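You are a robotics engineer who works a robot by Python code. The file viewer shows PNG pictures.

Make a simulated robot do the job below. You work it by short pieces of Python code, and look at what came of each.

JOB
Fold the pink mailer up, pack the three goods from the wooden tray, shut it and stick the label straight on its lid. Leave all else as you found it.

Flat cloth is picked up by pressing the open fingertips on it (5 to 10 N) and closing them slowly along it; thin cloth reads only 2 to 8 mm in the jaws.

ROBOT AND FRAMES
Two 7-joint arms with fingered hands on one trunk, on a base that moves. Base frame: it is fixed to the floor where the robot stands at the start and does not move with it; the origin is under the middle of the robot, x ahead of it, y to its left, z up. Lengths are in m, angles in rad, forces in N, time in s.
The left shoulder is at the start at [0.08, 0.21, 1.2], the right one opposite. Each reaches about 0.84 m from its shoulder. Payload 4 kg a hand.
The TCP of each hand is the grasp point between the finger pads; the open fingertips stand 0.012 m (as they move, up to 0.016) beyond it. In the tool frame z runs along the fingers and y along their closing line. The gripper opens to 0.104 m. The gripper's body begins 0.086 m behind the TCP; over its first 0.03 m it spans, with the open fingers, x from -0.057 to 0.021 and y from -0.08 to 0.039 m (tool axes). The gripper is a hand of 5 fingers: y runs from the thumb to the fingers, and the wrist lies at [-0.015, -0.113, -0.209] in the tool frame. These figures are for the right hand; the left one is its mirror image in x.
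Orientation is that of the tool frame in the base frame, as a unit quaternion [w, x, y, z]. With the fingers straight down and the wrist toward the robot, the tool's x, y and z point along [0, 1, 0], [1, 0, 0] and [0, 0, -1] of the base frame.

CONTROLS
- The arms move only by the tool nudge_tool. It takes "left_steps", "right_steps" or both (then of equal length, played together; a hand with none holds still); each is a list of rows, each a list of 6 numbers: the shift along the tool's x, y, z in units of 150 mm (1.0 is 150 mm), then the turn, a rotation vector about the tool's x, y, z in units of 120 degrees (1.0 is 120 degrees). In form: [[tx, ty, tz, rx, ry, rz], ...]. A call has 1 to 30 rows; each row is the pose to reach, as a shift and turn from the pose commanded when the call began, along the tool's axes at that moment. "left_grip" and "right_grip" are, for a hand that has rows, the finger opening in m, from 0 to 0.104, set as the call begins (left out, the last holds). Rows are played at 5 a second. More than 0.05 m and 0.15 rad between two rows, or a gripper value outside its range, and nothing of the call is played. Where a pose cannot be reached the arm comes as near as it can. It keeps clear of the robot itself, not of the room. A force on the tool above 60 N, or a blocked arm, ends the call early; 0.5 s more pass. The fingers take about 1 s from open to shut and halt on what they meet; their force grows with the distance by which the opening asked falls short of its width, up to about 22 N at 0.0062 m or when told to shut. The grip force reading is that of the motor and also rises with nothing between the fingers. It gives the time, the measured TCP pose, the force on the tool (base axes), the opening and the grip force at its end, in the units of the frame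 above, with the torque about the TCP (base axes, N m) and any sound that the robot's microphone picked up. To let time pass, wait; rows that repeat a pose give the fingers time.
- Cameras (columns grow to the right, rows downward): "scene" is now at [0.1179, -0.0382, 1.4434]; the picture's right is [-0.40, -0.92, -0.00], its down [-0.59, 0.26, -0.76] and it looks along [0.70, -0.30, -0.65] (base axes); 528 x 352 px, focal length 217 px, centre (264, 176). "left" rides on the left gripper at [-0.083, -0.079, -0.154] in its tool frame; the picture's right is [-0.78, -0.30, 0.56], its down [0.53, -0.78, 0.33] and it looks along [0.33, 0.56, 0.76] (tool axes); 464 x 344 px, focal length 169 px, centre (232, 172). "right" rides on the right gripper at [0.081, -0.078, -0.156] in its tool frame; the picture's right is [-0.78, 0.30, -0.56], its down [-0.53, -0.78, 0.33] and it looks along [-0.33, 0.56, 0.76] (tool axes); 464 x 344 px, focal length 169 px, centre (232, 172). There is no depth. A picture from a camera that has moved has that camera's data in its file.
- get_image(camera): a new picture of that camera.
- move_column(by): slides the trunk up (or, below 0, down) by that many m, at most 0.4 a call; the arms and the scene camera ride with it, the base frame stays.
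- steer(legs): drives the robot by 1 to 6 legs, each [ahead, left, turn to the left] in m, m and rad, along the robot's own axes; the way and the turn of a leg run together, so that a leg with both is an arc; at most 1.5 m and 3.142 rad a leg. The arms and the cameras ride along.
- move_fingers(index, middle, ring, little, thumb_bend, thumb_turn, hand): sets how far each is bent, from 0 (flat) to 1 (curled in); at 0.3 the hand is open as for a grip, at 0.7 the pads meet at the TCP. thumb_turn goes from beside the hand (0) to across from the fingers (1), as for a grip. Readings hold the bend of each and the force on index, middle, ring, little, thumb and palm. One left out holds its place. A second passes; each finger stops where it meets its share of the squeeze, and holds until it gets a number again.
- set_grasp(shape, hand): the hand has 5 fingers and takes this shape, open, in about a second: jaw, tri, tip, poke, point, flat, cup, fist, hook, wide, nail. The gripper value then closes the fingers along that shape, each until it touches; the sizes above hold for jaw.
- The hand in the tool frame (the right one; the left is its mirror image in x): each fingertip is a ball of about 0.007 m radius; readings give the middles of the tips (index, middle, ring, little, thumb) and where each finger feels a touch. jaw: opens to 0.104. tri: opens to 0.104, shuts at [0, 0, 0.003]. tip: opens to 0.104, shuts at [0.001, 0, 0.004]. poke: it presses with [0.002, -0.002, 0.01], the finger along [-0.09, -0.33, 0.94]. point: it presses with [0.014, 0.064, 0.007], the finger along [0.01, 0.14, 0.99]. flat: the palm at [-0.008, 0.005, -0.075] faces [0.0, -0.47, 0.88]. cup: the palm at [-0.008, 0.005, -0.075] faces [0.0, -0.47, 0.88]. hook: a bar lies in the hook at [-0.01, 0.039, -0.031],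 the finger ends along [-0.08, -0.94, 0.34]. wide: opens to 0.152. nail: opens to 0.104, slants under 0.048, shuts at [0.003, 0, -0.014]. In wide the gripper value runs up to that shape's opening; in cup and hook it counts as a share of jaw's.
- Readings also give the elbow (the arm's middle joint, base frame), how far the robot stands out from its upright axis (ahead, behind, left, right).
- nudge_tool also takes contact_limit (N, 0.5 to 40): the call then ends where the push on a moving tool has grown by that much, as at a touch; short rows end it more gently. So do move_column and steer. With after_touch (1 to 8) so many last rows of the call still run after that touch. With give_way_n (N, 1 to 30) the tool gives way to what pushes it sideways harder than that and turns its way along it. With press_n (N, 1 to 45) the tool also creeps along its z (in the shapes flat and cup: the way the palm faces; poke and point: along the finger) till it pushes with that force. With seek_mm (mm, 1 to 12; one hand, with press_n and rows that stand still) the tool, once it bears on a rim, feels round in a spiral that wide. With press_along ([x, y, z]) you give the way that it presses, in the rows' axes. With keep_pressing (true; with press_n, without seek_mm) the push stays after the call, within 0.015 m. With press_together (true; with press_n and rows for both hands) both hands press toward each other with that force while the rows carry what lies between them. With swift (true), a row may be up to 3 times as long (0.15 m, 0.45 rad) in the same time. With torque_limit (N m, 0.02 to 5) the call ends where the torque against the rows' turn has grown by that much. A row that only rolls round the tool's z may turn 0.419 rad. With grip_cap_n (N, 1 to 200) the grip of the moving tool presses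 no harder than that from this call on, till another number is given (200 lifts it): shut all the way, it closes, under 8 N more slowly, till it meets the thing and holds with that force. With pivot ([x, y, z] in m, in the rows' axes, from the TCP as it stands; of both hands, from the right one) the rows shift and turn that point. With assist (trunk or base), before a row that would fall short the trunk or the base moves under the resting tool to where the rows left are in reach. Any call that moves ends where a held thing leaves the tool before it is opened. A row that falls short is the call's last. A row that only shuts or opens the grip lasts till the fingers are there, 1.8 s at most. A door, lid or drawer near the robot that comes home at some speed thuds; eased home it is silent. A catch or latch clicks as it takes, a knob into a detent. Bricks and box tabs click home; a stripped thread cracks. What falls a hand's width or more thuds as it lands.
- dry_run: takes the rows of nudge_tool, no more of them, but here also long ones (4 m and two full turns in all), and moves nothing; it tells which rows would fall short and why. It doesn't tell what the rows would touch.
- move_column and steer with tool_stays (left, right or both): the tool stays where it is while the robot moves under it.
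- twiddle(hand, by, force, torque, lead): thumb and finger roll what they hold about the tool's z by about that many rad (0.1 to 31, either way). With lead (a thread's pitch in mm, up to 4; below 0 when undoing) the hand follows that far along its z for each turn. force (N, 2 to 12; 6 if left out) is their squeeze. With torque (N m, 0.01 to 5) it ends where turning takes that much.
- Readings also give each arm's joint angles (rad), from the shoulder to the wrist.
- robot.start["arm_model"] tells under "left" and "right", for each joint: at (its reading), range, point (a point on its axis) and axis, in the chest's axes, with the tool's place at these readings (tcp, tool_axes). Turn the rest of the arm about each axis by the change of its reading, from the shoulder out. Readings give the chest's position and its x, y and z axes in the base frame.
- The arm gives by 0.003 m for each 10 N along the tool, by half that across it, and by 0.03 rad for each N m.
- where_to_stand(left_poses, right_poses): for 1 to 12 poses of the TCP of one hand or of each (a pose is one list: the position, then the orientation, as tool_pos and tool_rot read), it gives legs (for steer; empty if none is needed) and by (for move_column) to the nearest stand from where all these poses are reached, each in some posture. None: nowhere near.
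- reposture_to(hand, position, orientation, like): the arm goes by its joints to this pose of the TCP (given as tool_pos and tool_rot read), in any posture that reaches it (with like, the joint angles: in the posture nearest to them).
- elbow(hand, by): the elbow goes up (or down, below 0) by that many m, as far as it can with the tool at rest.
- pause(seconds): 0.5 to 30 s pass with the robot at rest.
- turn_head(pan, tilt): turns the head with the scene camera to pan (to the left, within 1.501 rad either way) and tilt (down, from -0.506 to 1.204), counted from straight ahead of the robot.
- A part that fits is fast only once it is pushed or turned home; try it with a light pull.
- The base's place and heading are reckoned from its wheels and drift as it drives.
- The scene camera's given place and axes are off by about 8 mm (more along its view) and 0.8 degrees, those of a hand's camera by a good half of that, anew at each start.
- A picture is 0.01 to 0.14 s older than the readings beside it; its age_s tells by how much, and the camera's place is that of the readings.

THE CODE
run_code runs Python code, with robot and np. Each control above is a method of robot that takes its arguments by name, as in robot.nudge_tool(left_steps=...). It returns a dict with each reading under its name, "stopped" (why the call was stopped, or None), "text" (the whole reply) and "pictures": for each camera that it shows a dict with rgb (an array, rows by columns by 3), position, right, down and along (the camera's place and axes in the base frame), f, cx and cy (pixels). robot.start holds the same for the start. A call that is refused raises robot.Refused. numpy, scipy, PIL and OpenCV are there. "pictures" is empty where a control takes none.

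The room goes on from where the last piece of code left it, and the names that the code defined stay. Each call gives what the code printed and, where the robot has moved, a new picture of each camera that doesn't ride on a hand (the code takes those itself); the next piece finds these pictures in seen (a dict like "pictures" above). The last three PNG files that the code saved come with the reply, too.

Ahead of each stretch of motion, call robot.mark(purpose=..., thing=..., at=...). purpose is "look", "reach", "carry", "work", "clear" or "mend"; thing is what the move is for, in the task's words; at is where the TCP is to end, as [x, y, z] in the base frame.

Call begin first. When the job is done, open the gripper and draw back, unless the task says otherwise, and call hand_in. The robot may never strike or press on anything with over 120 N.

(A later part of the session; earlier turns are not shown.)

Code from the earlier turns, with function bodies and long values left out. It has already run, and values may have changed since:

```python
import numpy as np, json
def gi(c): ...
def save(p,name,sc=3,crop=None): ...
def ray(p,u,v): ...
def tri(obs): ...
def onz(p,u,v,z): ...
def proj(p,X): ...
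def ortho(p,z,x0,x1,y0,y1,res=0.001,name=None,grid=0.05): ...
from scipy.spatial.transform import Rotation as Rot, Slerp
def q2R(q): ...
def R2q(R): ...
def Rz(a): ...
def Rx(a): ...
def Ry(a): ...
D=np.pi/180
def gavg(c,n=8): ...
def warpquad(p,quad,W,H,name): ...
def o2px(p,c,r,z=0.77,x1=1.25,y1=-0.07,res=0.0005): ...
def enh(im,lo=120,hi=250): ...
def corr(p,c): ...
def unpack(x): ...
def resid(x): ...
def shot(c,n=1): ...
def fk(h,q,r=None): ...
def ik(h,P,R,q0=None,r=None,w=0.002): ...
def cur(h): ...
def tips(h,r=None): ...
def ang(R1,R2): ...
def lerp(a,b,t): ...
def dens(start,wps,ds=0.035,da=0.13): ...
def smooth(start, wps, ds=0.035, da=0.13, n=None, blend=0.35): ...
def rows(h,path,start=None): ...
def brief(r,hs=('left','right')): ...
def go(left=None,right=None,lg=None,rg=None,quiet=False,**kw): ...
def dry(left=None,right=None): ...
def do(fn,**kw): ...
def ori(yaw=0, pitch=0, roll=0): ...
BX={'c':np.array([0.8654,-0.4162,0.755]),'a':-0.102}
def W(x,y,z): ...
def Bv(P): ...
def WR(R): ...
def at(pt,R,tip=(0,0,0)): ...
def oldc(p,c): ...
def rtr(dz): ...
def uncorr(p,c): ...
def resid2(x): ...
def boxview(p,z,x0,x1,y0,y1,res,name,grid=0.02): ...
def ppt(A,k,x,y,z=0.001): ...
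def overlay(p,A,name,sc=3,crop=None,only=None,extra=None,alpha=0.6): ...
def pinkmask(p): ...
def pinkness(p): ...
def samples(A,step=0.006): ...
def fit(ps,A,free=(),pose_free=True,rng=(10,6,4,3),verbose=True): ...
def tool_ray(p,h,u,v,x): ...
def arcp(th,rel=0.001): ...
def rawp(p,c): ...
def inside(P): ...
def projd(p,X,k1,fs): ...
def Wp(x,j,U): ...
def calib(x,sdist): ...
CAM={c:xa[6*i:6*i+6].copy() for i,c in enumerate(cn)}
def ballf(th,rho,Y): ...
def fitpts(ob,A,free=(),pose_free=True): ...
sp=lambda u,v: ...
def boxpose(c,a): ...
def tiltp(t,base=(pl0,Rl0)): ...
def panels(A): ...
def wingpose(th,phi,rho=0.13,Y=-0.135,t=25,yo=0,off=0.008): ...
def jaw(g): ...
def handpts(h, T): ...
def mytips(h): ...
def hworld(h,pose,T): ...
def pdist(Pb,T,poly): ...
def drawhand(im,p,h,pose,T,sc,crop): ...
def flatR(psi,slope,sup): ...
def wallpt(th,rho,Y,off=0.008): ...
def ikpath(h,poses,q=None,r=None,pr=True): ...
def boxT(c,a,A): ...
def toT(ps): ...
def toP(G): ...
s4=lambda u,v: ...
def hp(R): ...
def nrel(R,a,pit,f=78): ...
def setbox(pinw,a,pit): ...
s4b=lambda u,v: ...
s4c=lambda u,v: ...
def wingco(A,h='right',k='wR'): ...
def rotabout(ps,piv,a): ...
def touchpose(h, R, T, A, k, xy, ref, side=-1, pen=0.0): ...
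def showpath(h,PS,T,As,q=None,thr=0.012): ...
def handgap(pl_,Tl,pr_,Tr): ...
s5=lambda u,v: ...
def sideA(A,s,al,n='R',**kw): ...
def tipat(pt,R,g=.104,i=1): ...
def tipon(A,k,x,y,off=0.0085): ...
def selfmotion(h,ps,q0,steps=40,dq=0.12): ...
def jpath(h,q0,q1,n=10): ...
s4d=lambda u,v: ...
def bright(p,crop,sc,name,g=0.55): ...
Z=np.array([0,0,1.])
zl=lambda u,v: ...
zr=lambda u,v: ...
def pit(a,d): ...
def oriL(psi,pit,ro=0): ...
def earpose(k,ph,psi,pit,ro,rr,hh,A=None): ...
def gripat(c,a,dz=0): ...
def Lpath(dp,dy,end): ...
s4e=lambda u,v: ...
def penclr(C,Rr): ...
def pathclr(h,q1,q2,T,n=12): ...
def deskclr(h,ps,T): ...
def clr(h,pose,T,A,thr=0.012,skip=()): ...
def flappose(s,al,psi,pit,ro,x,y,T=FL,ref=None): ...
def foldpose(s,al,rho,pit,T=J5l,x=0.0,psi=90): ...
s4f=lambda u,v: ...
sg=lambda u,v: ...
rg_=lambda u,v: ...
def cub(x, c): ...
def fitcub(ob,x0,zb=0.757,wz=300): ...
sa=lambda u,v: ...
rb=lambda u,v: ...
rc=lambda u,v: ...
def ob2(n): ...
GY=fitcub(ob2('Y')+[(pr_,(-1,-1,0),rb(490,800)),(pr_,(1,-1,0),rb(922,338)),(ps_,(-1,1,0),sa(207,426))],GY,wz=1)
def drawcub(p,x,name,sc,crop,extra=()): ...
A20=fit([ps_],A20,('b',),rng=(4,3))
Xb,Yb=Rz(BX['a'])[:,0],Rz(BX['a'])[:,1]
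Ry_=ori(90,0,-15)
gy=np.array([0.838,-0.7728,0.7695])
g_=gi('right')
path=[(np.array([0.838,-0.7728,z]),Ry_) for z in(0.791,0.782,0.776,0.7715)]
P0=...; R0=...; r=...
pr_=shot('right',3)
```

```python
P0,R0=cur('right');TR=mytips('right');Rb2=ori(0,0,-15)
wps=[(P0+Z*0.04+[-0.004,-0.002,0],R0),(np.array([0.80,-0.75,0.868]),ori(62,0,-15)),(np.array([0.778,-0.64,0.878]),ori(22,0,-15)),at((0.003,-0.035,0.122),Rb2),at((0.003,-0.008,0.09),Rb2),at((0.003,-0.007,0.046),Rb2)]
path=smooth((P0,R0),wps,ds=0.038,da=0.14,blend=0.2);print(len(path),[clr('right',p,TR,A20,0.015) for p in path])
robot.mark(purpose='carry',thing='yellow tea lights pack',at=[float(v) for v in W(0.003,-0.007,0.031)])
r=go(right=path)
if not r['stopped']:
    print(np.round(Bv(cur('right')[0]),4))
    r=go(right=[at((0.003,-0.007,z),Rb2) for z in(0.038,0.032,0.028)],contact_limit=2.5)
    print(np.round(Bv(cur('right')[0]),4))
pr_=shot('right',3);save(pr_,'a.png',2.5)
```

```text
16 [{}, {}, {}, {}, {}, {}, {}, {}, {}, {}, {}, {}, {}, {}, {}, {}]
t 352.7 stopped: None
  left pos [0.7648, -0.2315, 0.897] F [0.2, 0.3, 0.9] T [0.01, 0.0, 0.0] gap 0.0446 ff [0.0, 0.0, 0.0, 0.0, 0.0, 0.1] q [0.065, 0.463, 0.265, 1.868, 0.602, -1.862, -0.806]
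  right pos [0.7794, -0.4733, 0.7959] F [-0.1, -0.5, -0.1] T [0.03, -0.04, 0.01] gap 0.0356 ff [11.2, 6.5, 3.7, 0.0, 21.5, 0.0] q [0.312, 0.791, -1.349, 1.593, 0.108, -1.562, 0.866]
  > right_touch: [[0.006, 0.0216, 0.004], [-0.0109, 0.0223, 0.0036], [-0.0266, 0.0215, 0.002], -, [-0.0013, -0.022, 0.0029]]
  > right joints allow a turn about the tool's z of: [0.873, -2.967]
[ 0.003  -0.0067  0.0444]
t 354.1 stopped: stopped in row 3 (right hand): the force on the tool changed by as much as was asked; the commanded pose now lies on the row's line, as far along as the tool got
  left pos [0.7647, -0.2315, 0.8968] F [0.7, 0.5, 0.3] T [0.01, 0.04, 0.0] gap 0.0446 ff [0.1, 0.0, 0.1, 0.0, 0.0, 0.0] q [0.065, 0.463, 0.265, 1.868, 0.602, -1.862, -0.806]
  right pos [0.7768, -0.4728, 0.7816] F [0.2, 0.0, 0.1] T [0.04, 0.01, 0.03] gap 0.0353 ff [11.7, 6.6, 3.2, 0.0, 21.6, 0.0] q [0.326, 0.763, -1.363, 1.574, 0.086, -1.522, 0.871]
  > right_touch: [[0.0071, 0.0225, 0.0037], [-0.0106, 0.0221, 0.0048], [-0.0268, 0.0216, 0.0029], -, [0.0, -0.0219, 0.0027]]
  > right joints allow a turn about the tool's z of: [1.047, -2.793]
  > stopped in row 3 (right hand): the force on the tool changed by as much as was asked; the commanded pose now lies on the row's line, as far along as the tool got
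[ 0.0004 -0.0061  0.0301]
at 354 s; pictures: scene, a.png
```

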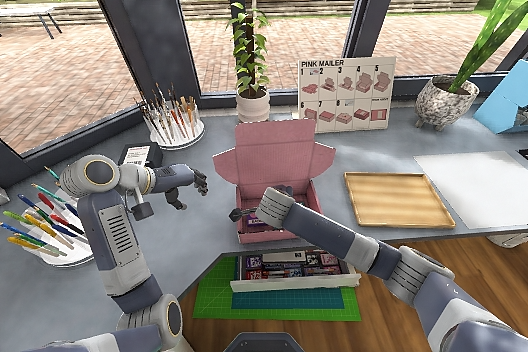

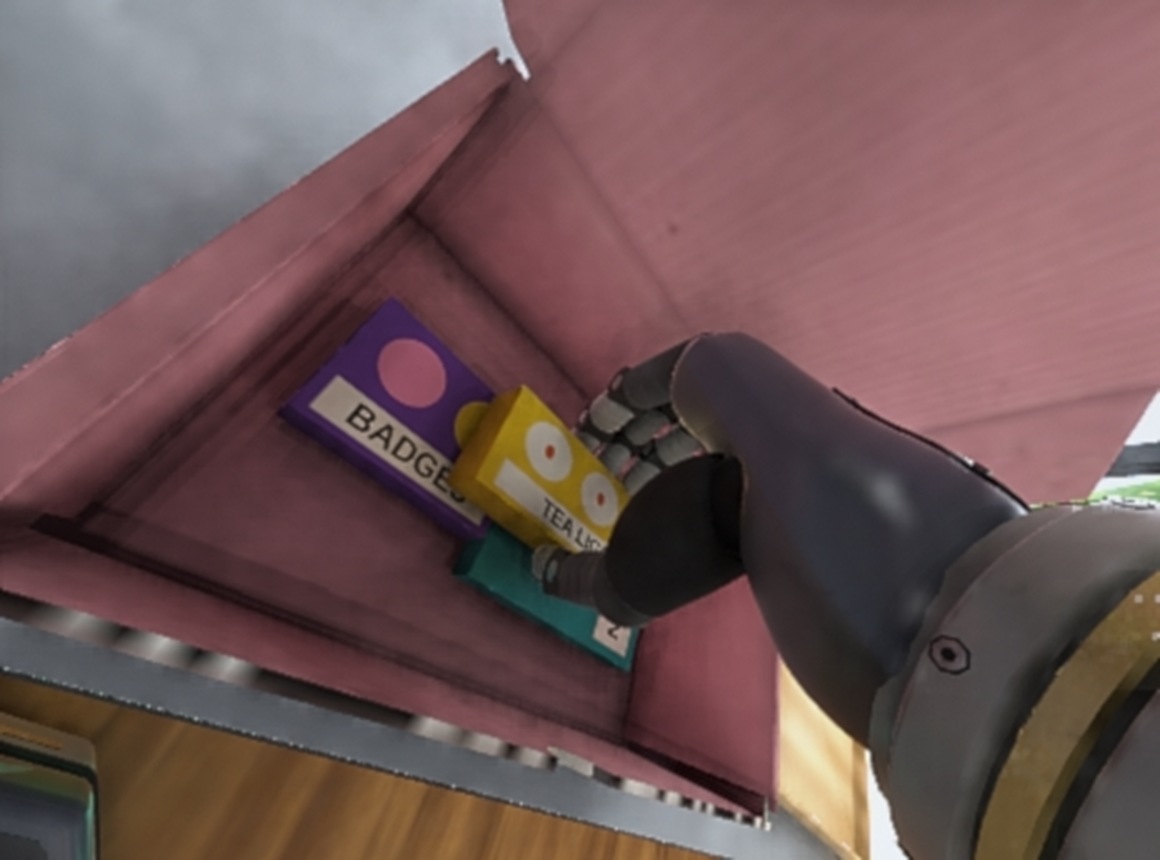

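```python
A21=dict(A20,wR=5,wL=0,t=-3,l=2.4);J5=jaw(0.05)
def wingpose(h,w,r_,yaw,ro=70,u=0.06,A=None,T=None):
    n='R' if h=='right' else 'L';s=-1 if n=='R' else 1;A=dict(A or A21);A['w'+n]=w;T=J5 if T is None else T
    R=ori(yaw,0,ro) if n=='R' else ori(-yaw,0,-ro)
    return at(tipon(A,'w'+n,0.155+u,s*(0.1125+r_),0.009),R,T[4]*[-s,1,1]),A
recW=[(0,0.053,-4),(30,0.051,-5),(60,0.048,-7),(90,0.045,-9),(115,0.042,-9),(135,0.040,-8),(150,0.040,-7)]
WR_=[wingpose('right',*row) for row in recW]
q=np.array([0.9,0.9,-0.9,1.0,1.5,-1.2,-1.0])
for ps,A in WR_:
    q,e,J=ik('right',*ps,q);print(np.round(Bv(ps[0]),3),np.round(q,2),round(e,4),clr('right',ps,J5,A,0.015))
P0,R0=cur('right');w0=WR_[0][0]
rel=[(P0,R0),(P0+Z*0.004,R0),(P0+Z*0.035,R0),(P0+Z*0.07-Yb*0.012,R0)]
wps=[at((0.0,-0.09,0.125),ori(-2,0,8)),at((0.01,-0.19,0.135),ori(-6,0,42)),(w0[0]-Xb*0.045-Yb*0.052,ori(-5,0,65)),(w0[0]+Xb*0.016-Yb*0.042,WR(ori(-4,0,70))),(w0[0]+Xb*0.014,w0[1])]
Rpath=rel+smooth(rel[-1],wps,ds=0.04,da=0.14,blend=0.2)
J45=mytips('left');J45l=J45*[-1,1,1];Rl=oriL(8,-9,3)
tg=at((-0.054,0.045,0.0085),Rl,J45l[1])
Lw=smooth(cur('left'),[at((-0.07,0.10,0.13),oriL(25,0)),(tg[0]+Z*0.09,tg[1]),(tg[0]+Z*0.012,tg[1])],ds=0.04,da=0.14,blend=0.2)+[tg,(tg[0]-Z*0.005,tg[1]),(tg[0]-Z*0.009,tg[1])]
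Lpath=[cur('left')]*(len(Rpath)-len(Lw))+Lw;print(len(Rpath),len(Lw))
q=None;ql=None
for a,b in zip(Lpath,Rpath):
    q,e,J=ik('right',*b,q);ql,el,J=ik('left',*a,ql);print(np.round(Bv(b[0]),3),np.round(q,2),round(e,4),clr('right',b,J5,A21,0.012),'|',round(el,4),clr('left',a,J45,A21,0.01),handgap(a,J45,b,J5)[2])
print(np.round(ql,2));r_=dry(Lpath,Rpath)
```

```text
[ 0.135 -0.17   0.136] [ 0.64  0.91 -0.72  0.69  1.86 -1.13 -0.18] 0.0 {'wR': ('t7', -8)}
[ 0.108 -0.166  0.139] [ 0.75  0.81 -0.76  0.9   1.79 -1.1  -0.09] 0.0 {'wR': ('t7', -4)}
[ 0.089 -0.151  0.14 ] [ 0.82  0.71 -0.8   1.09  1.71 -1.05  0.02] 0.0 {'wR': ('t8', 1)}
[ 0.08  -0.129  0.141] [ 0.85  0.64 -0.83  1.22  1.62 -0.99  0.1 ] 0.0 {'wR': ('t8', 1)}
[ 0.084 -0.11   0.14 ] [ 0.83  0.63 -0.85  1.24  1.6  -0.95  0.13] 0.0 {'l': ('i8', 14), 'wR': ('t8', 1)}
[ 0.091 -0.098  0.14 ] [ 0.79  0.64 -0.85  1.22  1.61 -0.93  0.13] 0.0 {'wR': ('t8', 1)}
[ 0.098 -0.089  0.139] [ 0.74  0.66 -0.84  1.18  1.63 -0.92  0.11] 0.0 {'wR': ('t8', 1)}
17 12
[ 0.    -0.006  0.03 ] [ 0.33  0.76 -1.36  1.57  0.09 -1.52  0.87] 0.0 {} | 0.0 {} 94
[ 0.    -0.006  0.034] [ 0.32  0.77 -1.36  1.58  0.09 -1.53  0.87] 0.0 {} | 0.0 {} 94
[ 0.    -0.006  0.065] [ 0.31  0.82 -1.31  1.63  0.14 -1.61  0.85] 0.0 {} | 0.0 {} 93
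[ 0.    -0.018  0.1  ] [ 0.32  0.87 -1.26  1.69  0.2  -1.68  0.8 ] 0.0 {} | 0.0 {} 106
[ 0.    -0.043  0.109] [ 0.48  0.82 -1.21  1.77  0.27 -1.6   0.74] 0.0 {} | 0.0 {} 148
[ 0.    -0.068  0.117] [ 0.62  0.77 -1.15  1.82  0.38 -1.53  0.66] 0.0 {} | 0.0 {} 162
[ 0.    -0.092  0.124] [ 0.74  0.73 -1.08  1.83  0.52 -1.46  0.57] 0.0 {} | 0.0 {} 167
[ 0.002 -0.115  0.127] [ 0.84  0.68 -1.02  1.81  0.65 -1.4   0.47] 0.0 {} | 0.0 {} 168
[ 0.005 -0.137  0.13 ] [ 0.92  0.65 -0.95  1.75  0.8  -1.35  0.38] 0.0 {} | 0.0 {} 171
[ 0.007 -0.16   0.132] [ 0.98  0.63 -0.88  1.68  0.96 -1.32  0.28] 0.0 {} | 0.0 {} 177
[ 0.01  -0.182  0.134] [ 1.01  0.62 -0.81  1.57  1.11 -1.31  0.2 ] 0.0 {} | 0.0 {} 185
[ 0.029 -0.197  0.135] [ 0.97  0.66 -0.74  1.41  1.25 -1.28  0.12] 0.0 {} | 0.0 {} 203
[ 0.056 -0.209  0.136] [ 0.89  0.72 -0.67  1.2   1.41 -1.25  0.03] 0.0 {} | 0.0 {} 223
[ 0.084 -0.218  0.136] [ 0.79  0.79 -0.59  0.96  1.55 -1.24 -0.07] 0.0 {} | 0.0 {} 245
[ 0.119 -0.217  0.136] [ 0.67  0.9  -0.52  0.69  1.66 -1.24 -0.19] 0.0 {} | 0.0 {'base': ('m8', -1), 'f': ('i0', 9), 'desk': ('m8', 2)} 263
[ 0.147 -0.204  0.136] [ 0.55  1.   -0.48  0.46  1.73 -1.24 -0.29] 0.0 {} | 0.0 {'base': ('m8', -6), 'f': ('i0', 8), 'desk': ('m8', -3)} 268
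[ 0.149 -0.17   0.136] [ 0.53  0.93 -0.49  0.59  1.71 -1.18 -0.21] 0.0 {'wR': ('t6', 3)} | 0.0 {'base': ('i8', -7), 'f': ('palm', 5), 'desk': ('m8', -7)} 245
[-0.59  0.25 -0.07  1.69 -0.23 -1.52  0.61]
DRY every row is in reach
left fingertips at the last pose, as now bent (base frame): [[0.718, -0.441, 0.754], [0.721, -0.424, 0.753], [0.723, -0.408, 0.756], [0.729, -0.392, 0.766], [0.661, -0.429, 0.763]]
right fingertips at the last pose, as now bent (base frame): [[0.958, -0.629, 0.892], [0.959, -0.635, 0.875], [0.958, -0.645, 0.862], [0.954, -0.662, 0.852], [0.905, -0.63, 0.886]]
at 354 s; pictures: scene
```

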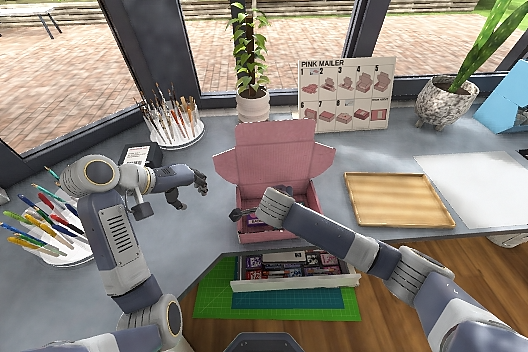

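```python
J5=jaw(0.056);WR_=[wingpose('right',*row) for row in recW];w0=WR_[0][0]
rel=[(P0,R0),(P0+Z*0.002,R0),(P0+Z*0.03,R0),(P0+Z*0.068-Yb*0.012,R0)]
wps=[at((0.0,-0.09,0.125),ori(-2,0,8)),at((0.01,-0.19,0.135),ori(-6,0,42)),(w0[0]-Xb*0.047-Yb*0.05,WR(ori(-7,0,65))),(w0[0]+Xb*0.012-Yb*0.04,WR(ori(-7,0,70))),(w0[0]+Xb*0.014,w0[1])]
Rpath=rel+smooth(rel[-1],wps,ds=0.04,da=0.14,blend=0.2);Lpath=[cur('left')]*(len(Rpath)-len(Lw))+Lw
print([clr('right',b,J5,A21,0.008) for b in Rpath[-6:]])
robot.mark(purpose='reach',thing='right wing of the lid',at=[float(v) for v in w0[0]])
r=go(left=Lpath,right=Rpath,rg=0.056)
print(np.round(Bv(tips('right')),4));print(np.round(Bv(tips('left')),4))
ps_=shot('scene',4);pr_=shot('right',3);A21=fit([ps_],A21,('l','wR','wL','t'),rng=(4,3))
overlay(ps_,A21,'a.png',4,(160,80,460,320));overlay(pr_,A21,'b.png',2.5)
```

```text
[{}, {}, {}, {}, {}, {'wR': ('t6', 4)}]
t 358.9 stopped: None
  left pos [0.6955, -0.4316, 0.767] F [-0.8, 0.9, 13.3] T [0.01, -0.37, 0.05] gap 0.0437 ff [8.8, 5.0, 0.1, 0.0, 0.0, 0.0] q [-0.581, 0.257, -0.084, 1.71, -0.234, -1.52, 0.614]
  right pos [0.9328, -0.6331, 0.8881] F [-0.2, 0.5, 0.4] T [0.02, 0.02, 0.02] gap 0.0567 ff [0.1, 0.0, 0.0, 0.0, 0.0, 0.0] q [0.52, 0.948, -0.494, 0.56, 1.716, -1.182, -0.225]
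  > left_touch: [[-0.004, 0.029, 0.0106], [0.0146, 0.0254, 0.0106], -, -, -]
  > left joints allow a turn about the tool's z of: [3.665, -2.618]
  > right joints allow a turn about the tool's z of: [1.396, -0.349]
[[ 0.1877 -0.1672  0.1403]
 [ 0.1871 -0.1721  0.1256]
 [ 0.187  -0.1816  0.1118]
 [ 0.1883 -0.1999  0.1013]
 [ 0.1165 -0.1647  0.1353]]
[[-0.0549  0.0267  0.0082]
 [-0.0526  0.0443  0.0078]
 [-0.0462  0.0599  0.0105]
 [-0.0412  0.0751  0.0209]
 [-0.11    0.0413  0.0167]]
fit [ 0.7757 -0.4666  0.7515] 1.93 {'l': 4.1, 'wR': 6.8, 'wL': -6.5, 't': -16.0} n [368] med 0.55
at 359 s; pictures: scene, a.png, b.png
```

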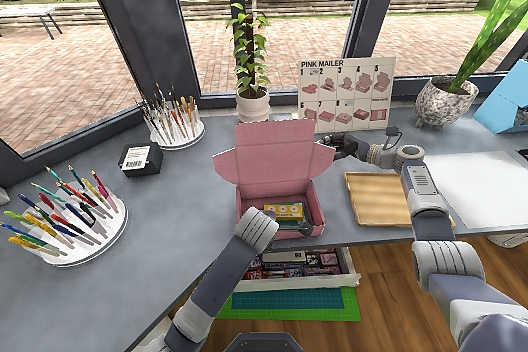

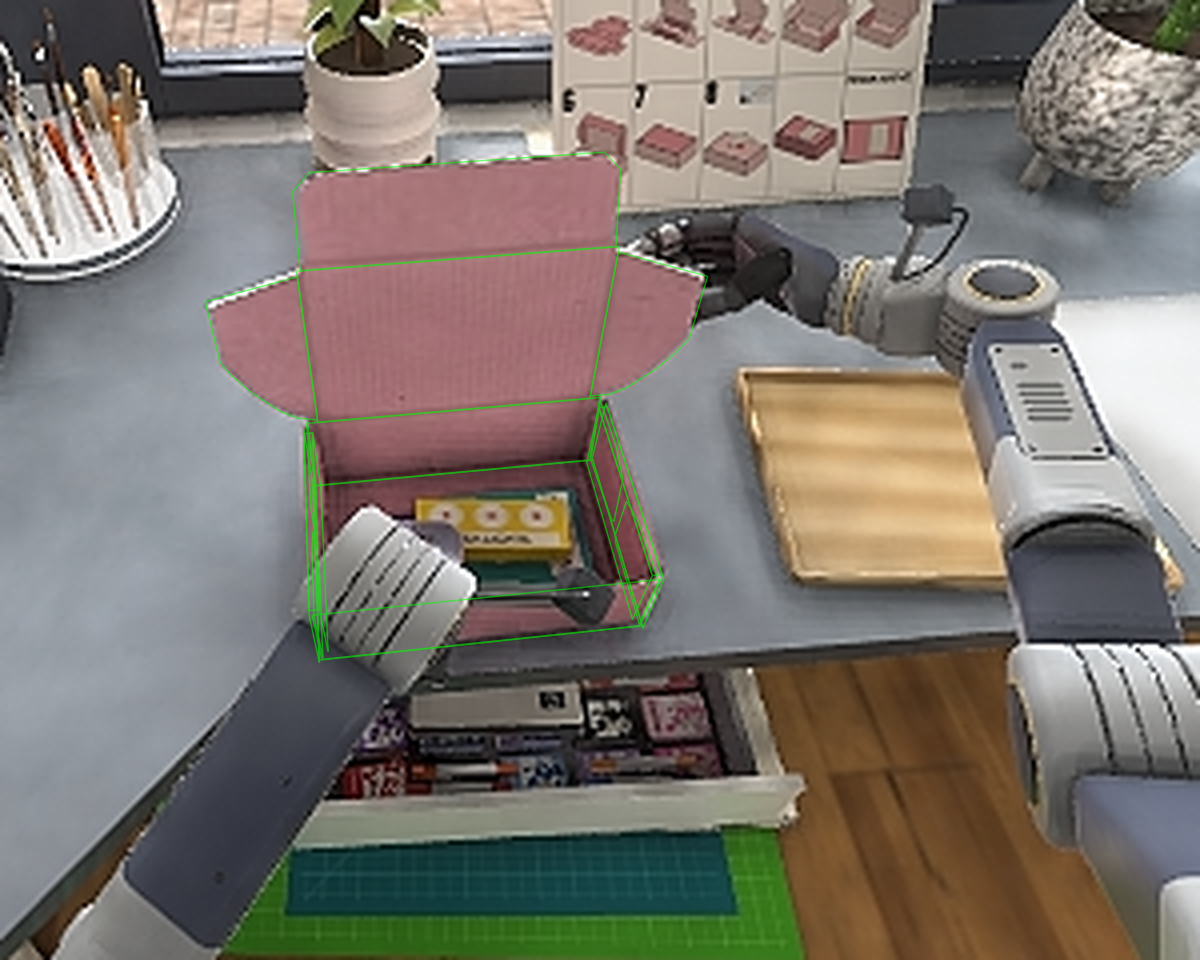

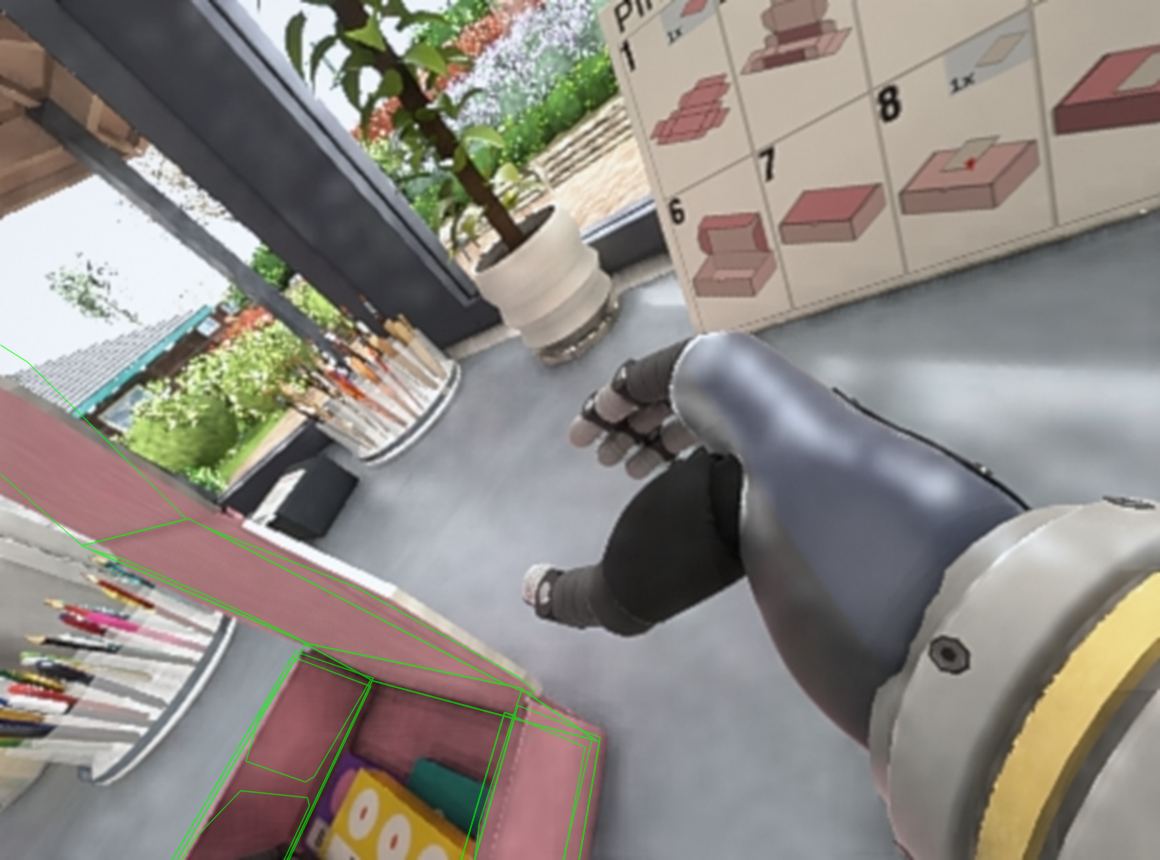

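```python
A21.update(l=2.4,wR=5,wL=0,t=-3);BX['c']=np.array([0.776,-0.4666,0.7515]);BX['a']=1.7*D;Xb,Yb=Rz(BX['a'])[:,0],Rz(BX['a'])[:,1]
WR_=[wingpose('right',*row) for row in recW]
path=dens(cur('right'),[w[0] for w in WR_[:5]],ds=0.016)
robot.mark(purpose='work',thing='right wing of the lid',at=[float(v) for v in WR_[-1][0][0]])
r=go(right=path);print(np.round(Bv(tips('right')),4))
ps_=shot('scene',4);pr_=shot('right',3);pl_=shot('left',3);Ax=WR_[4][1]
overlay(ps_,Ax,'a.png',4,(160,80,460,320));overlay(pr_,Ax,'b.png',2.5,only=('l','wR','b'));overlay(pl_,Ax,'c.png',2.5,only=('l','wR','b'))
```

```text
t 361.1 stopped: None
  left pos [0.694, -0.4326, 0.7688] F [-4.6, 1.8, 15.8] T [0.09, -0.4, 0.1] gap 0.044 ff [7.5, 8.5, 0.1, 0.1, 0.0, 0.0] q [-0.583, 0.258, -0.086, 1.712, -0.237, -1.524, 0.614]
  right pos [0.8662, -0.5766, 0.8919] F [0.6, -2.0, -0.3] T [0.0, 0.0, 0.08] gap 0.057 ff [0.1, 0.0, 0.0, 0.0, 1.8, 0.1] q [0.719, 0.592, -0.661, 1.222, 1.503, -1.019, 0.124]
  > left_touch: [[-0.0031, 0.0342, 0.0115], [0.0148, 0.0271, 0.0126], -, -, -]
  > right_touch: [-, -, -, -, [0.0054, -0.0412, 0.0107]]
  > right joints allow a turn about the tool's z of: [2.269, -1.222]
[[ 0.1225 -0.1126  0.1441]
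 [ 0.1214 -0.1176  0.1294]
 [ 0.1204 -0.1271  0.1157]
 [ 0.1201 -0.1456  0.1054]
 [ 0.0492 -0.1039  0.1396]]
at 361 s; pictures: scene, a.png, b.png, c.png
```

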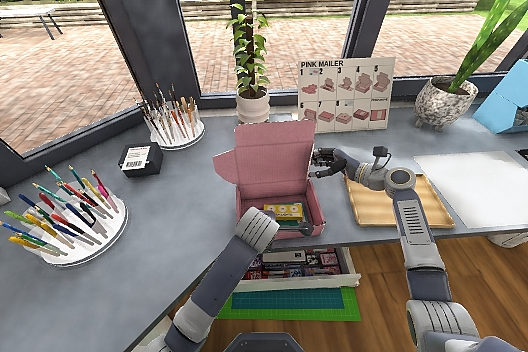

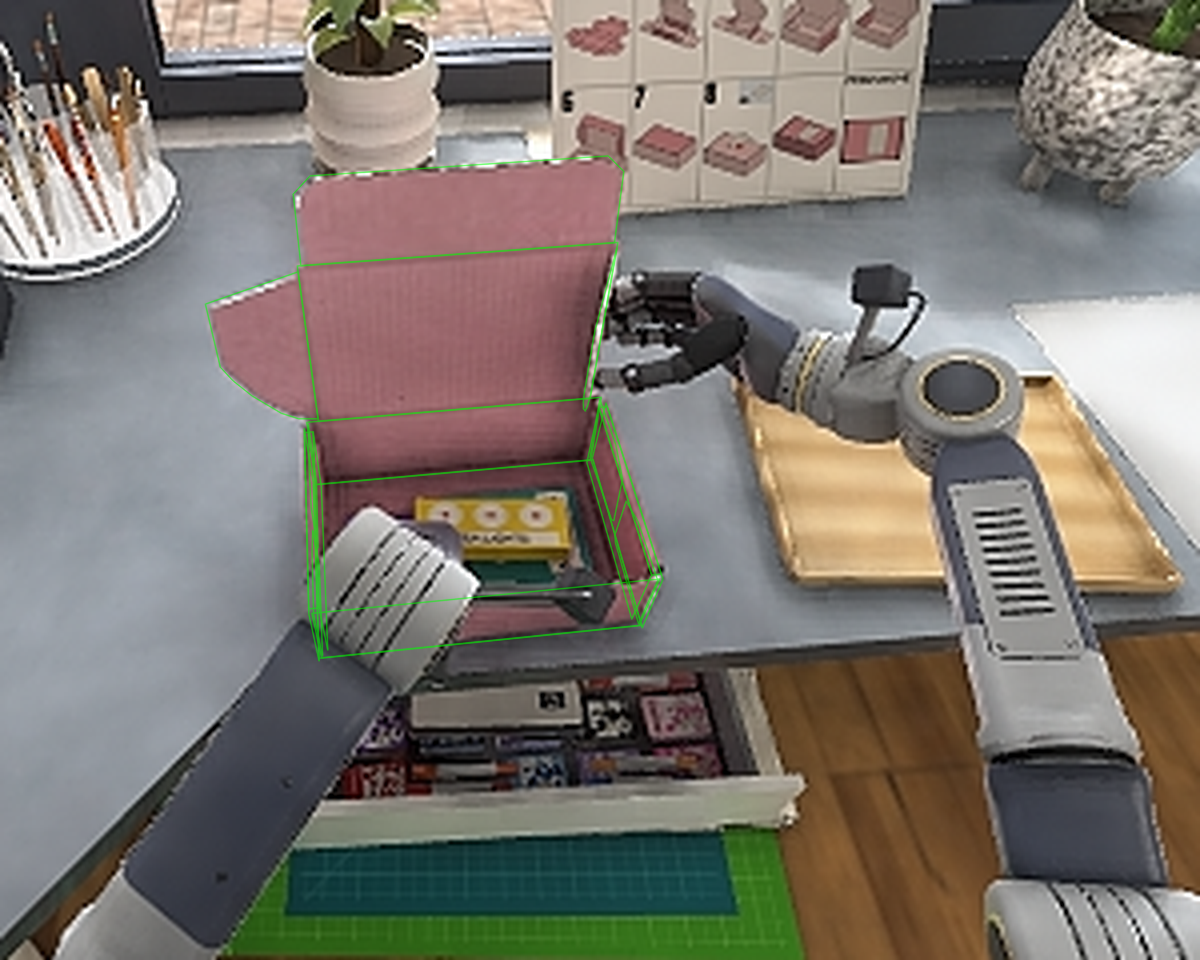

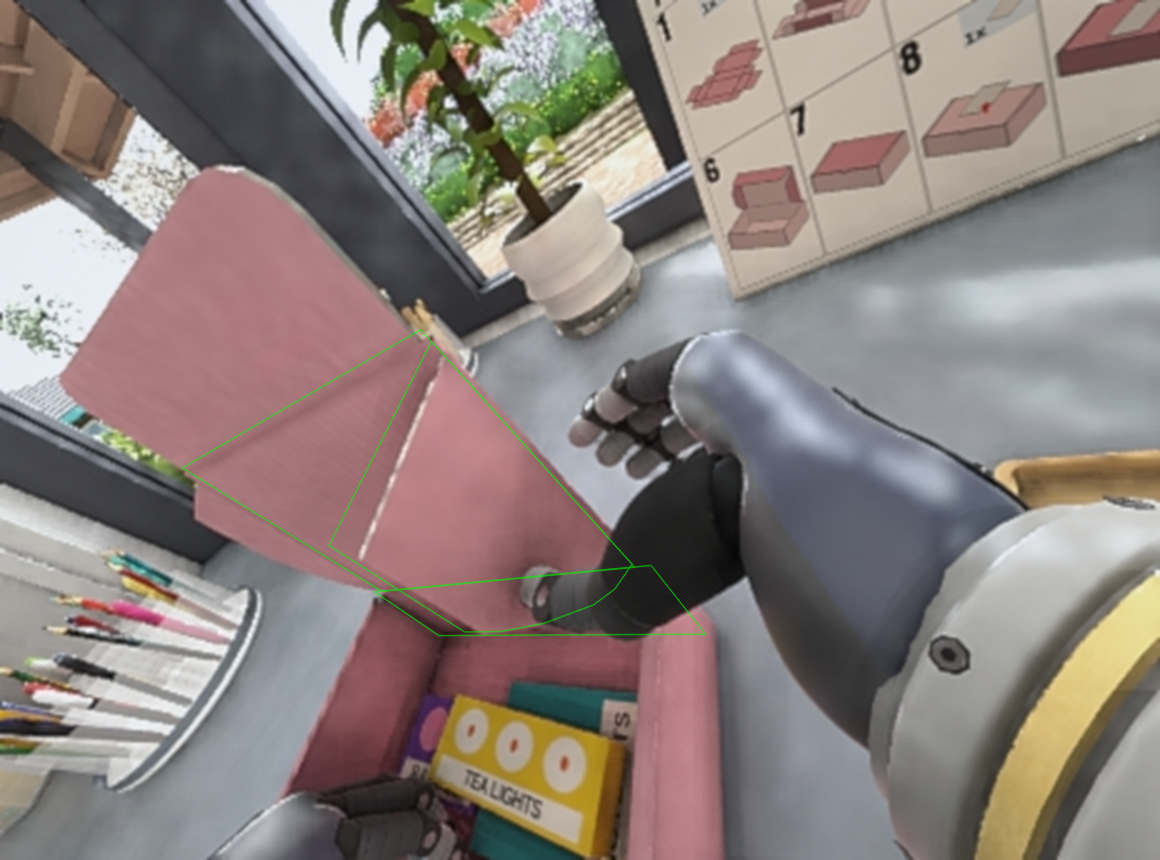

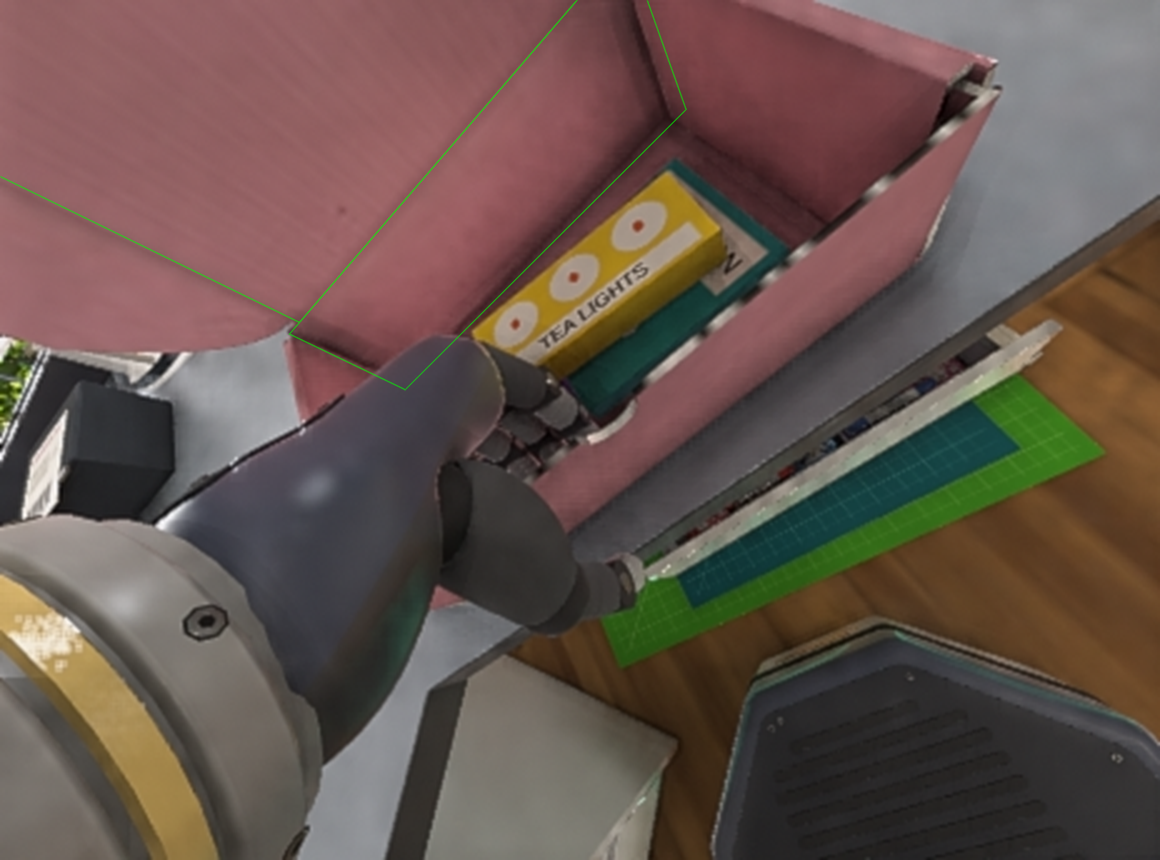

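```python
J2=jaw(0.02);fin,Af=wingpose('right',158,0.040,-5,T=J2);print(np.round(Bv(fin[0]),4),np.round(Bv(fin[0]+J2@fin[1].T),4),clr('right',fin,J2,Af,0.01))
P0,R0=cur('right');path=[lerp((P0,R0),fin,t) for t in(0.35,0.7,1)]+[fin]*5
r=go(right=path,rg=0.02);print(np.round(Bv(tips('right')),4),np.round(mytips('right'),4))
ps_=shot('scene',4);pr_=shot('right',3)
overlay(ps_,Af,'a.png',8,(230,110,380,230),only=('l','wR','b'));overlay(pr_,Af,'b.png',2.5,only=('l','wR','b'))
```

```text
[ 0.0875 -0.083   0.1391] [[ 0.1049 -0.0789  0.1434]
 [ 0.1045 -0.0845  0.1274]
 [ 0.1046 -0.0938  0.1135]
 [ 0.1041 -0.1115  0.104 ]
 [ 0.0698 -0.0788  0.1381]] {'l': ('i8', 3), 'wR': ('t8', 1)}
t 363.2 stopped: None
  left pos [0.695, -0.4328, 0.7692] F [-1.2, -0.7, 14.6] T [0.17, -0.4, -0.02] gap 0.0445 ff [0.0, 14.7, 0.0, 0.1, 0.0, 0.0] q [-0.583, 0.258, -0.086, 1.71, -0.239, -1.524, 0.614]
  right pos [0.8685, -0.5475, 0.8904] F [0.2, -0.5, -0.3] T [-0.02, -0.02, 0.02] gap 0.0143 ff [2.1, 0.9, 0.1, 0.5, 2.4, 0.1] q [0.654, 0.604, -0.661, 1.194, 1.529, -1.016, 0.098]
  > left_mean force: [-1.99, 0.57, 14.67]
  > left_touch: [-, [0.015, 0.0276, 0.0107], -, -, -]
  > right_mean force: [-0.15, -0.85, 0.22]
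  > right_touch: [[0.0066, 0.0048, 0.0021], [-0.011, 0.0032, 0.0015], -, [-0.0428, 0.0053, -0.0133], [0.0007, -0.0065, 0.0044]]
  > right joints allow a turn about the tool's z of: [2.269, -1.222]
[[ 0.1009 -0.0798  0.1435]
 [ 0.1007 -0.0853  0.1273]
 [ 0.1003 -0.0943  0.1122]
 [ 0.0976 -0.111   0.1025]
 [ 0.0772 -0.0796  0.1385]] [[ 0.0059  0.0105  0.003 ]
 [-0.0112  0.0107  0.0033]
 [-0.0285  0.011   0.    ]
 [-0.0433  0.0099 -0.0126]
 [ 0.0006 -0.0132  0.0027]]
at 363 s; pictures: scene, a.png, b.png
```

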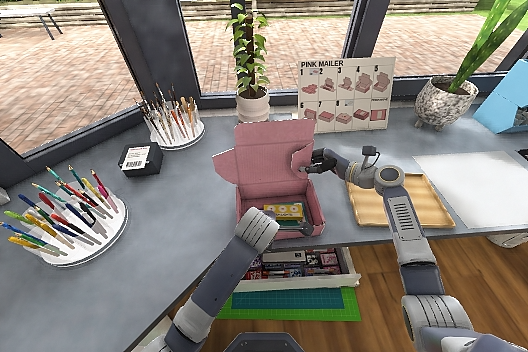

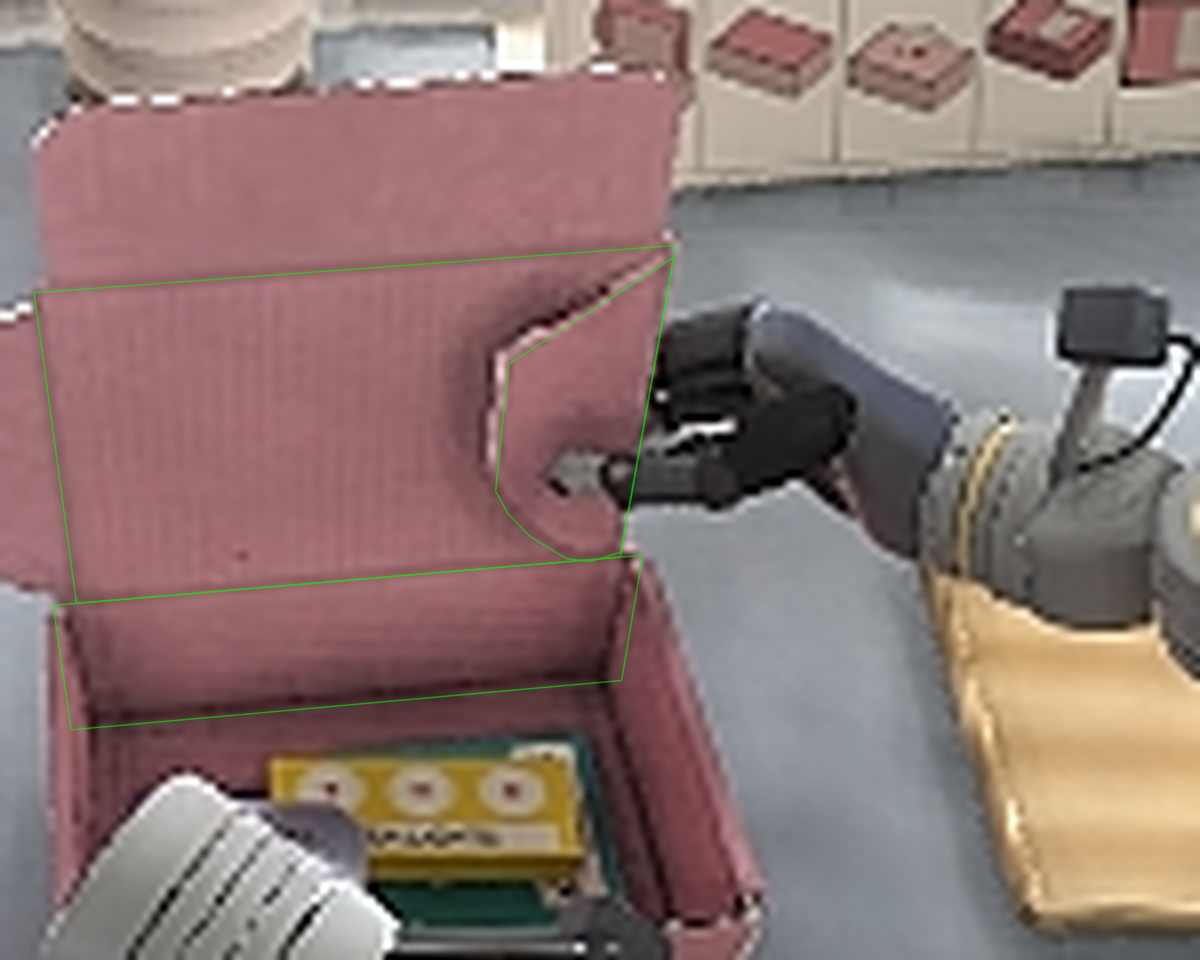

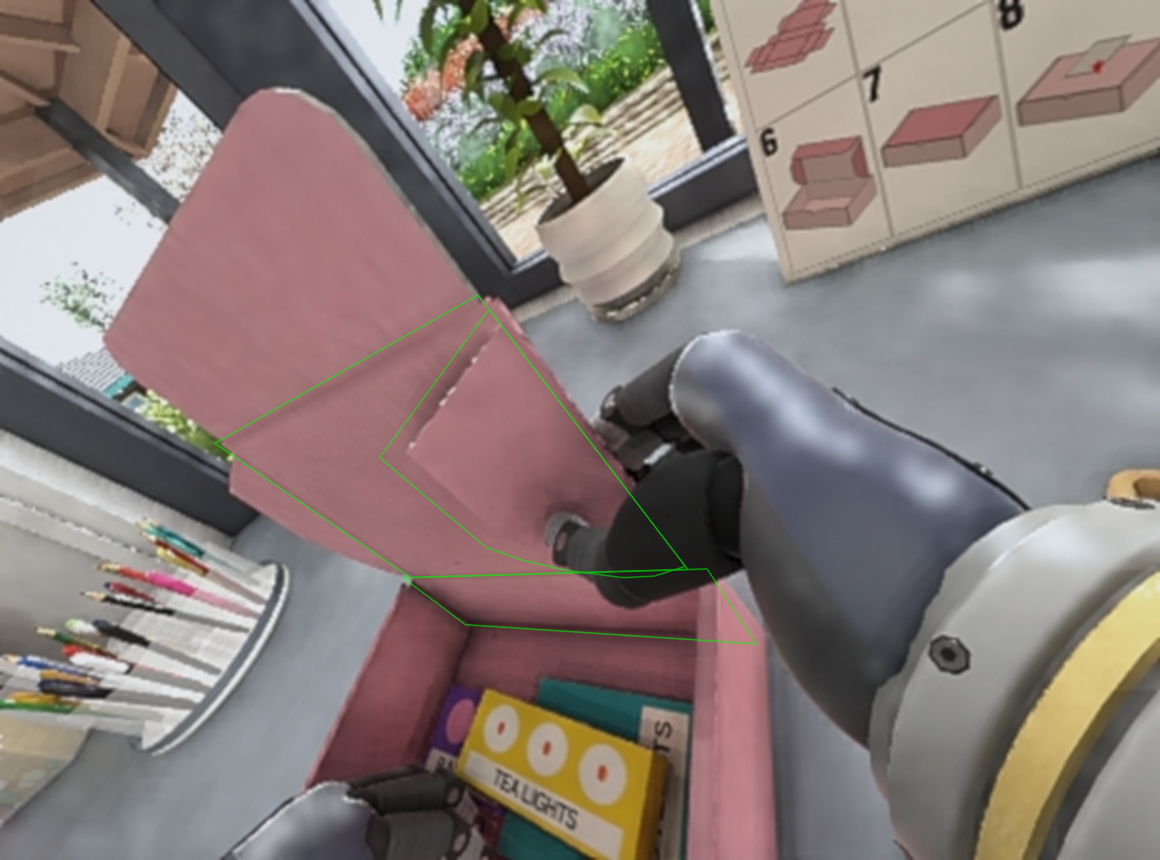

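```python
P0,R0=cur('right')
path=[(P0-Yb*dy-Xb*dx,R0) for dy,dx in[(0.0,0.0),(0.01,0.002),(0.028,0.005),(0.05,0.008),(0.072,0.014)]]
robot.mark(purpose='clear',thing='right wing of the lid',at=[float(v) for v in path[-1][0]])
r=go(right=path,rg=0.048);print(np.round(Bv(tips('right')),4))
ps_=shot('scene',4);pr_=shot('right',3);Ax=dict(A21,wR=95)
overlay(ps_,Ax,'a.png',8,(230,110,380,230),only=('l','wR','b'));overlay(pr_,Ax,'b.png',2.5,only=('l','wR','b'))
```

```text
t 366.6 stopped: None
  left pos [0.6938, -0.4338, 0.7695] F [-2.1, -1.1, 15.5] T [0.16, -0.39, 0.03] gap 0.0442 ff [0.1, 15.7, 0.0, 0.1, 0.0, 0.0] q [-0.583, 0.26, -0.087, 1.71, -0.239, -1.525, 0.614]
  right pos [0.856, -0.6206, 0.8918] F [-0.4, 0.5, 0.7] T [0.03, 0.0, -0.01] gap 0.0484 ff [0.1, 0.1, 0.0, 0.0, 0.1, 0.0] q [0.773, 0.661, -0.628, 1.103, 1.604, -1.169, -0.002]
  > left_touch: [-, [0.0145, 0.0278, 0.0112], -, -, -]
  > right joints allow a turn about the tool's z of: [2.094, -1.047]
[[ 0.1068 -0.1528  0.146 ]
 [ 0.1067 -0.1593  0.1283]
 [ 0.1056 -0.1688  0.1142]
 [ 0.1071 -0.1853  0.105 ]
 [ 0.0444 -0.1506  0.1388]]
at 367 s; pictures: scene, a.png, b.png
```

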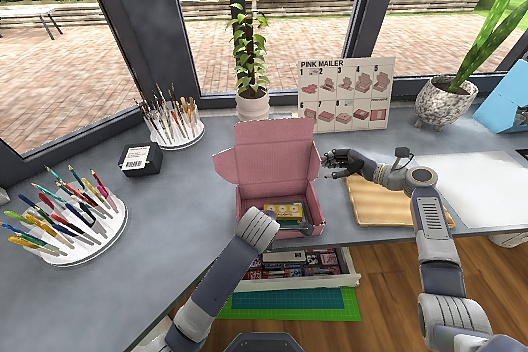

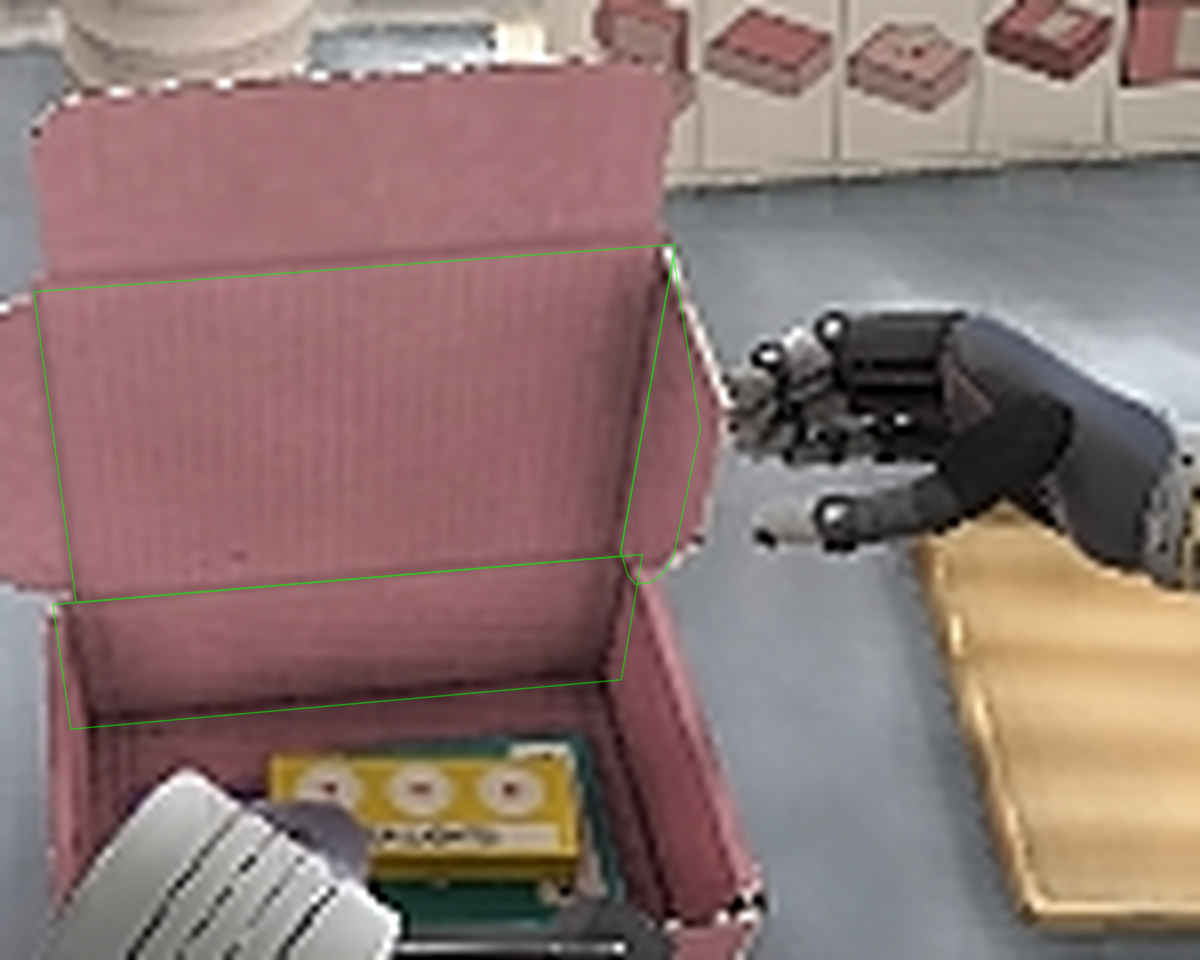

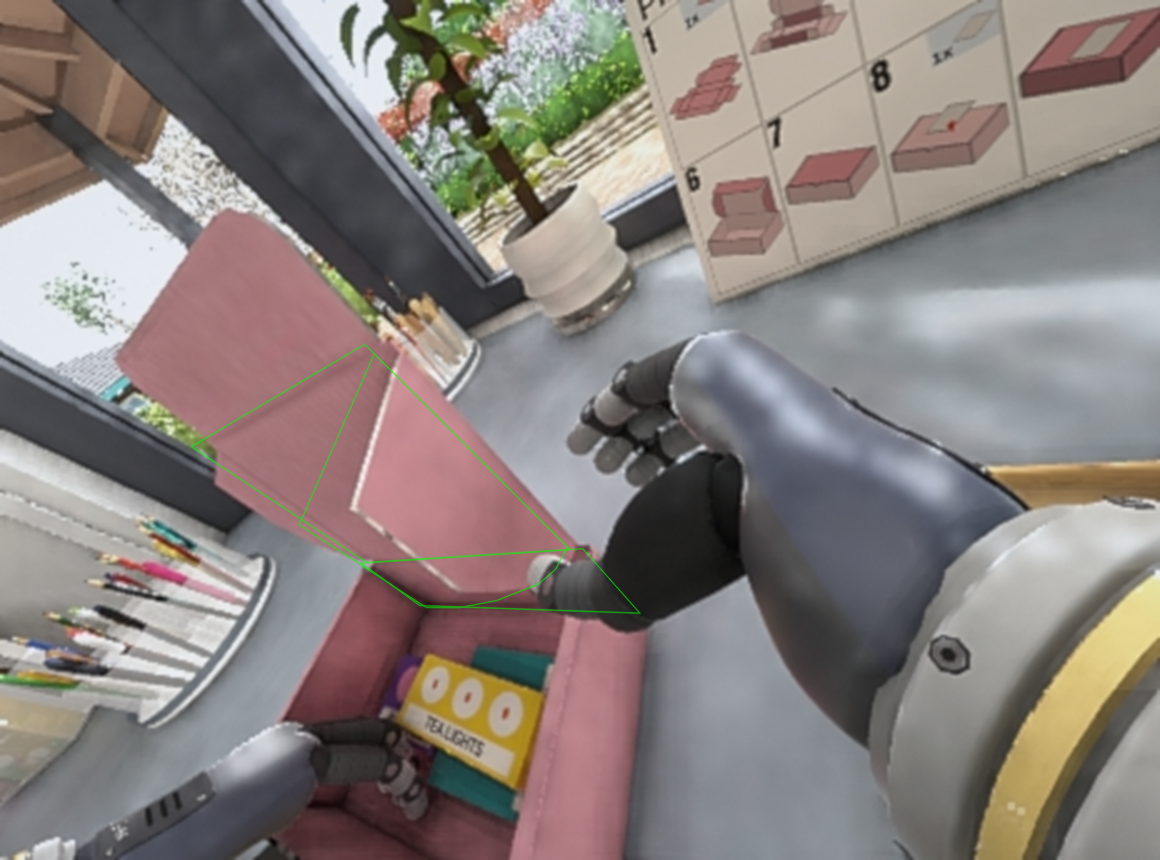

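```python
s8=lambda u,v:np.array([230+u/8,110+v/8]);p25=lambda u,v:np.array([u,v])/2.5
ob=[(ps_,'wR',(0.284,-0.18),s8(728,412)),(ps_,'wR',(0.306,-0.1125),s8(668,250)),(ps_,'wR',(0.223,-0.18),s8(708,530)),(pr_,'wR',(0.284,-0.18),p25(353,508)),(pr_,'wR',(0.306,-0.1125),p25(399,352)),(pr_,'wR',(0.223,-0.18),p25(458,590)),(pr_,'t',(0.372,0.104),p25(120,358)),(pr_,'t',(0.372,-0.104),p25(228,210))]
A22=fitpts(ob,dict(A21,wR=82),('l','wR','t'),pose_free=False)
```

```text
fitpts [ 0.776  -0.4666  0.7515] 1.7 {'l': 0.1, 'wR': 76.2, 't': -1.1} [ 3.9 -0.9  0.1 -0.4  2.9  1.  -5.8 -4.7 -6.4 -2.6  1.5  1.8 -3.1  4.2
  2.7 -3.2]
at 367 s; pictures: none, as the robot has not moved
```

```python
ps_=shot('scene',10)
for l_ in(0,1,2.4):
    A22=fitpts(ob[:3],dict(A21,wR=82,l=l_),('wR',),pose_free=False)
A22=dict(A21,l=0.8,wR=86,t=-1)
overlay(ps_,A22,'a.png',16,(285,115,345,200),only=('l','wR','pR'),alpha=0.5)
```

```text
fitpts [ 0.776  -0.4666  0.7515] 1.7 {'wR': 84.8} [ 0.5 -0.3  0.1 -0.5 -0.3  1.6]
fitpts [ 0.776  -0.4666  0.7515] 1.7 {'wR': 84.8} [ 0.7  0.5  0.3  0.  -0.3  2.2]
fitpts [ 0.776  -0.4666  0.7515] 1.7 {'wR': 84.8} [ 0.9  1.7  0.7  0.8 -0.2  3. ]
at 367 s; pictures: a.png
```

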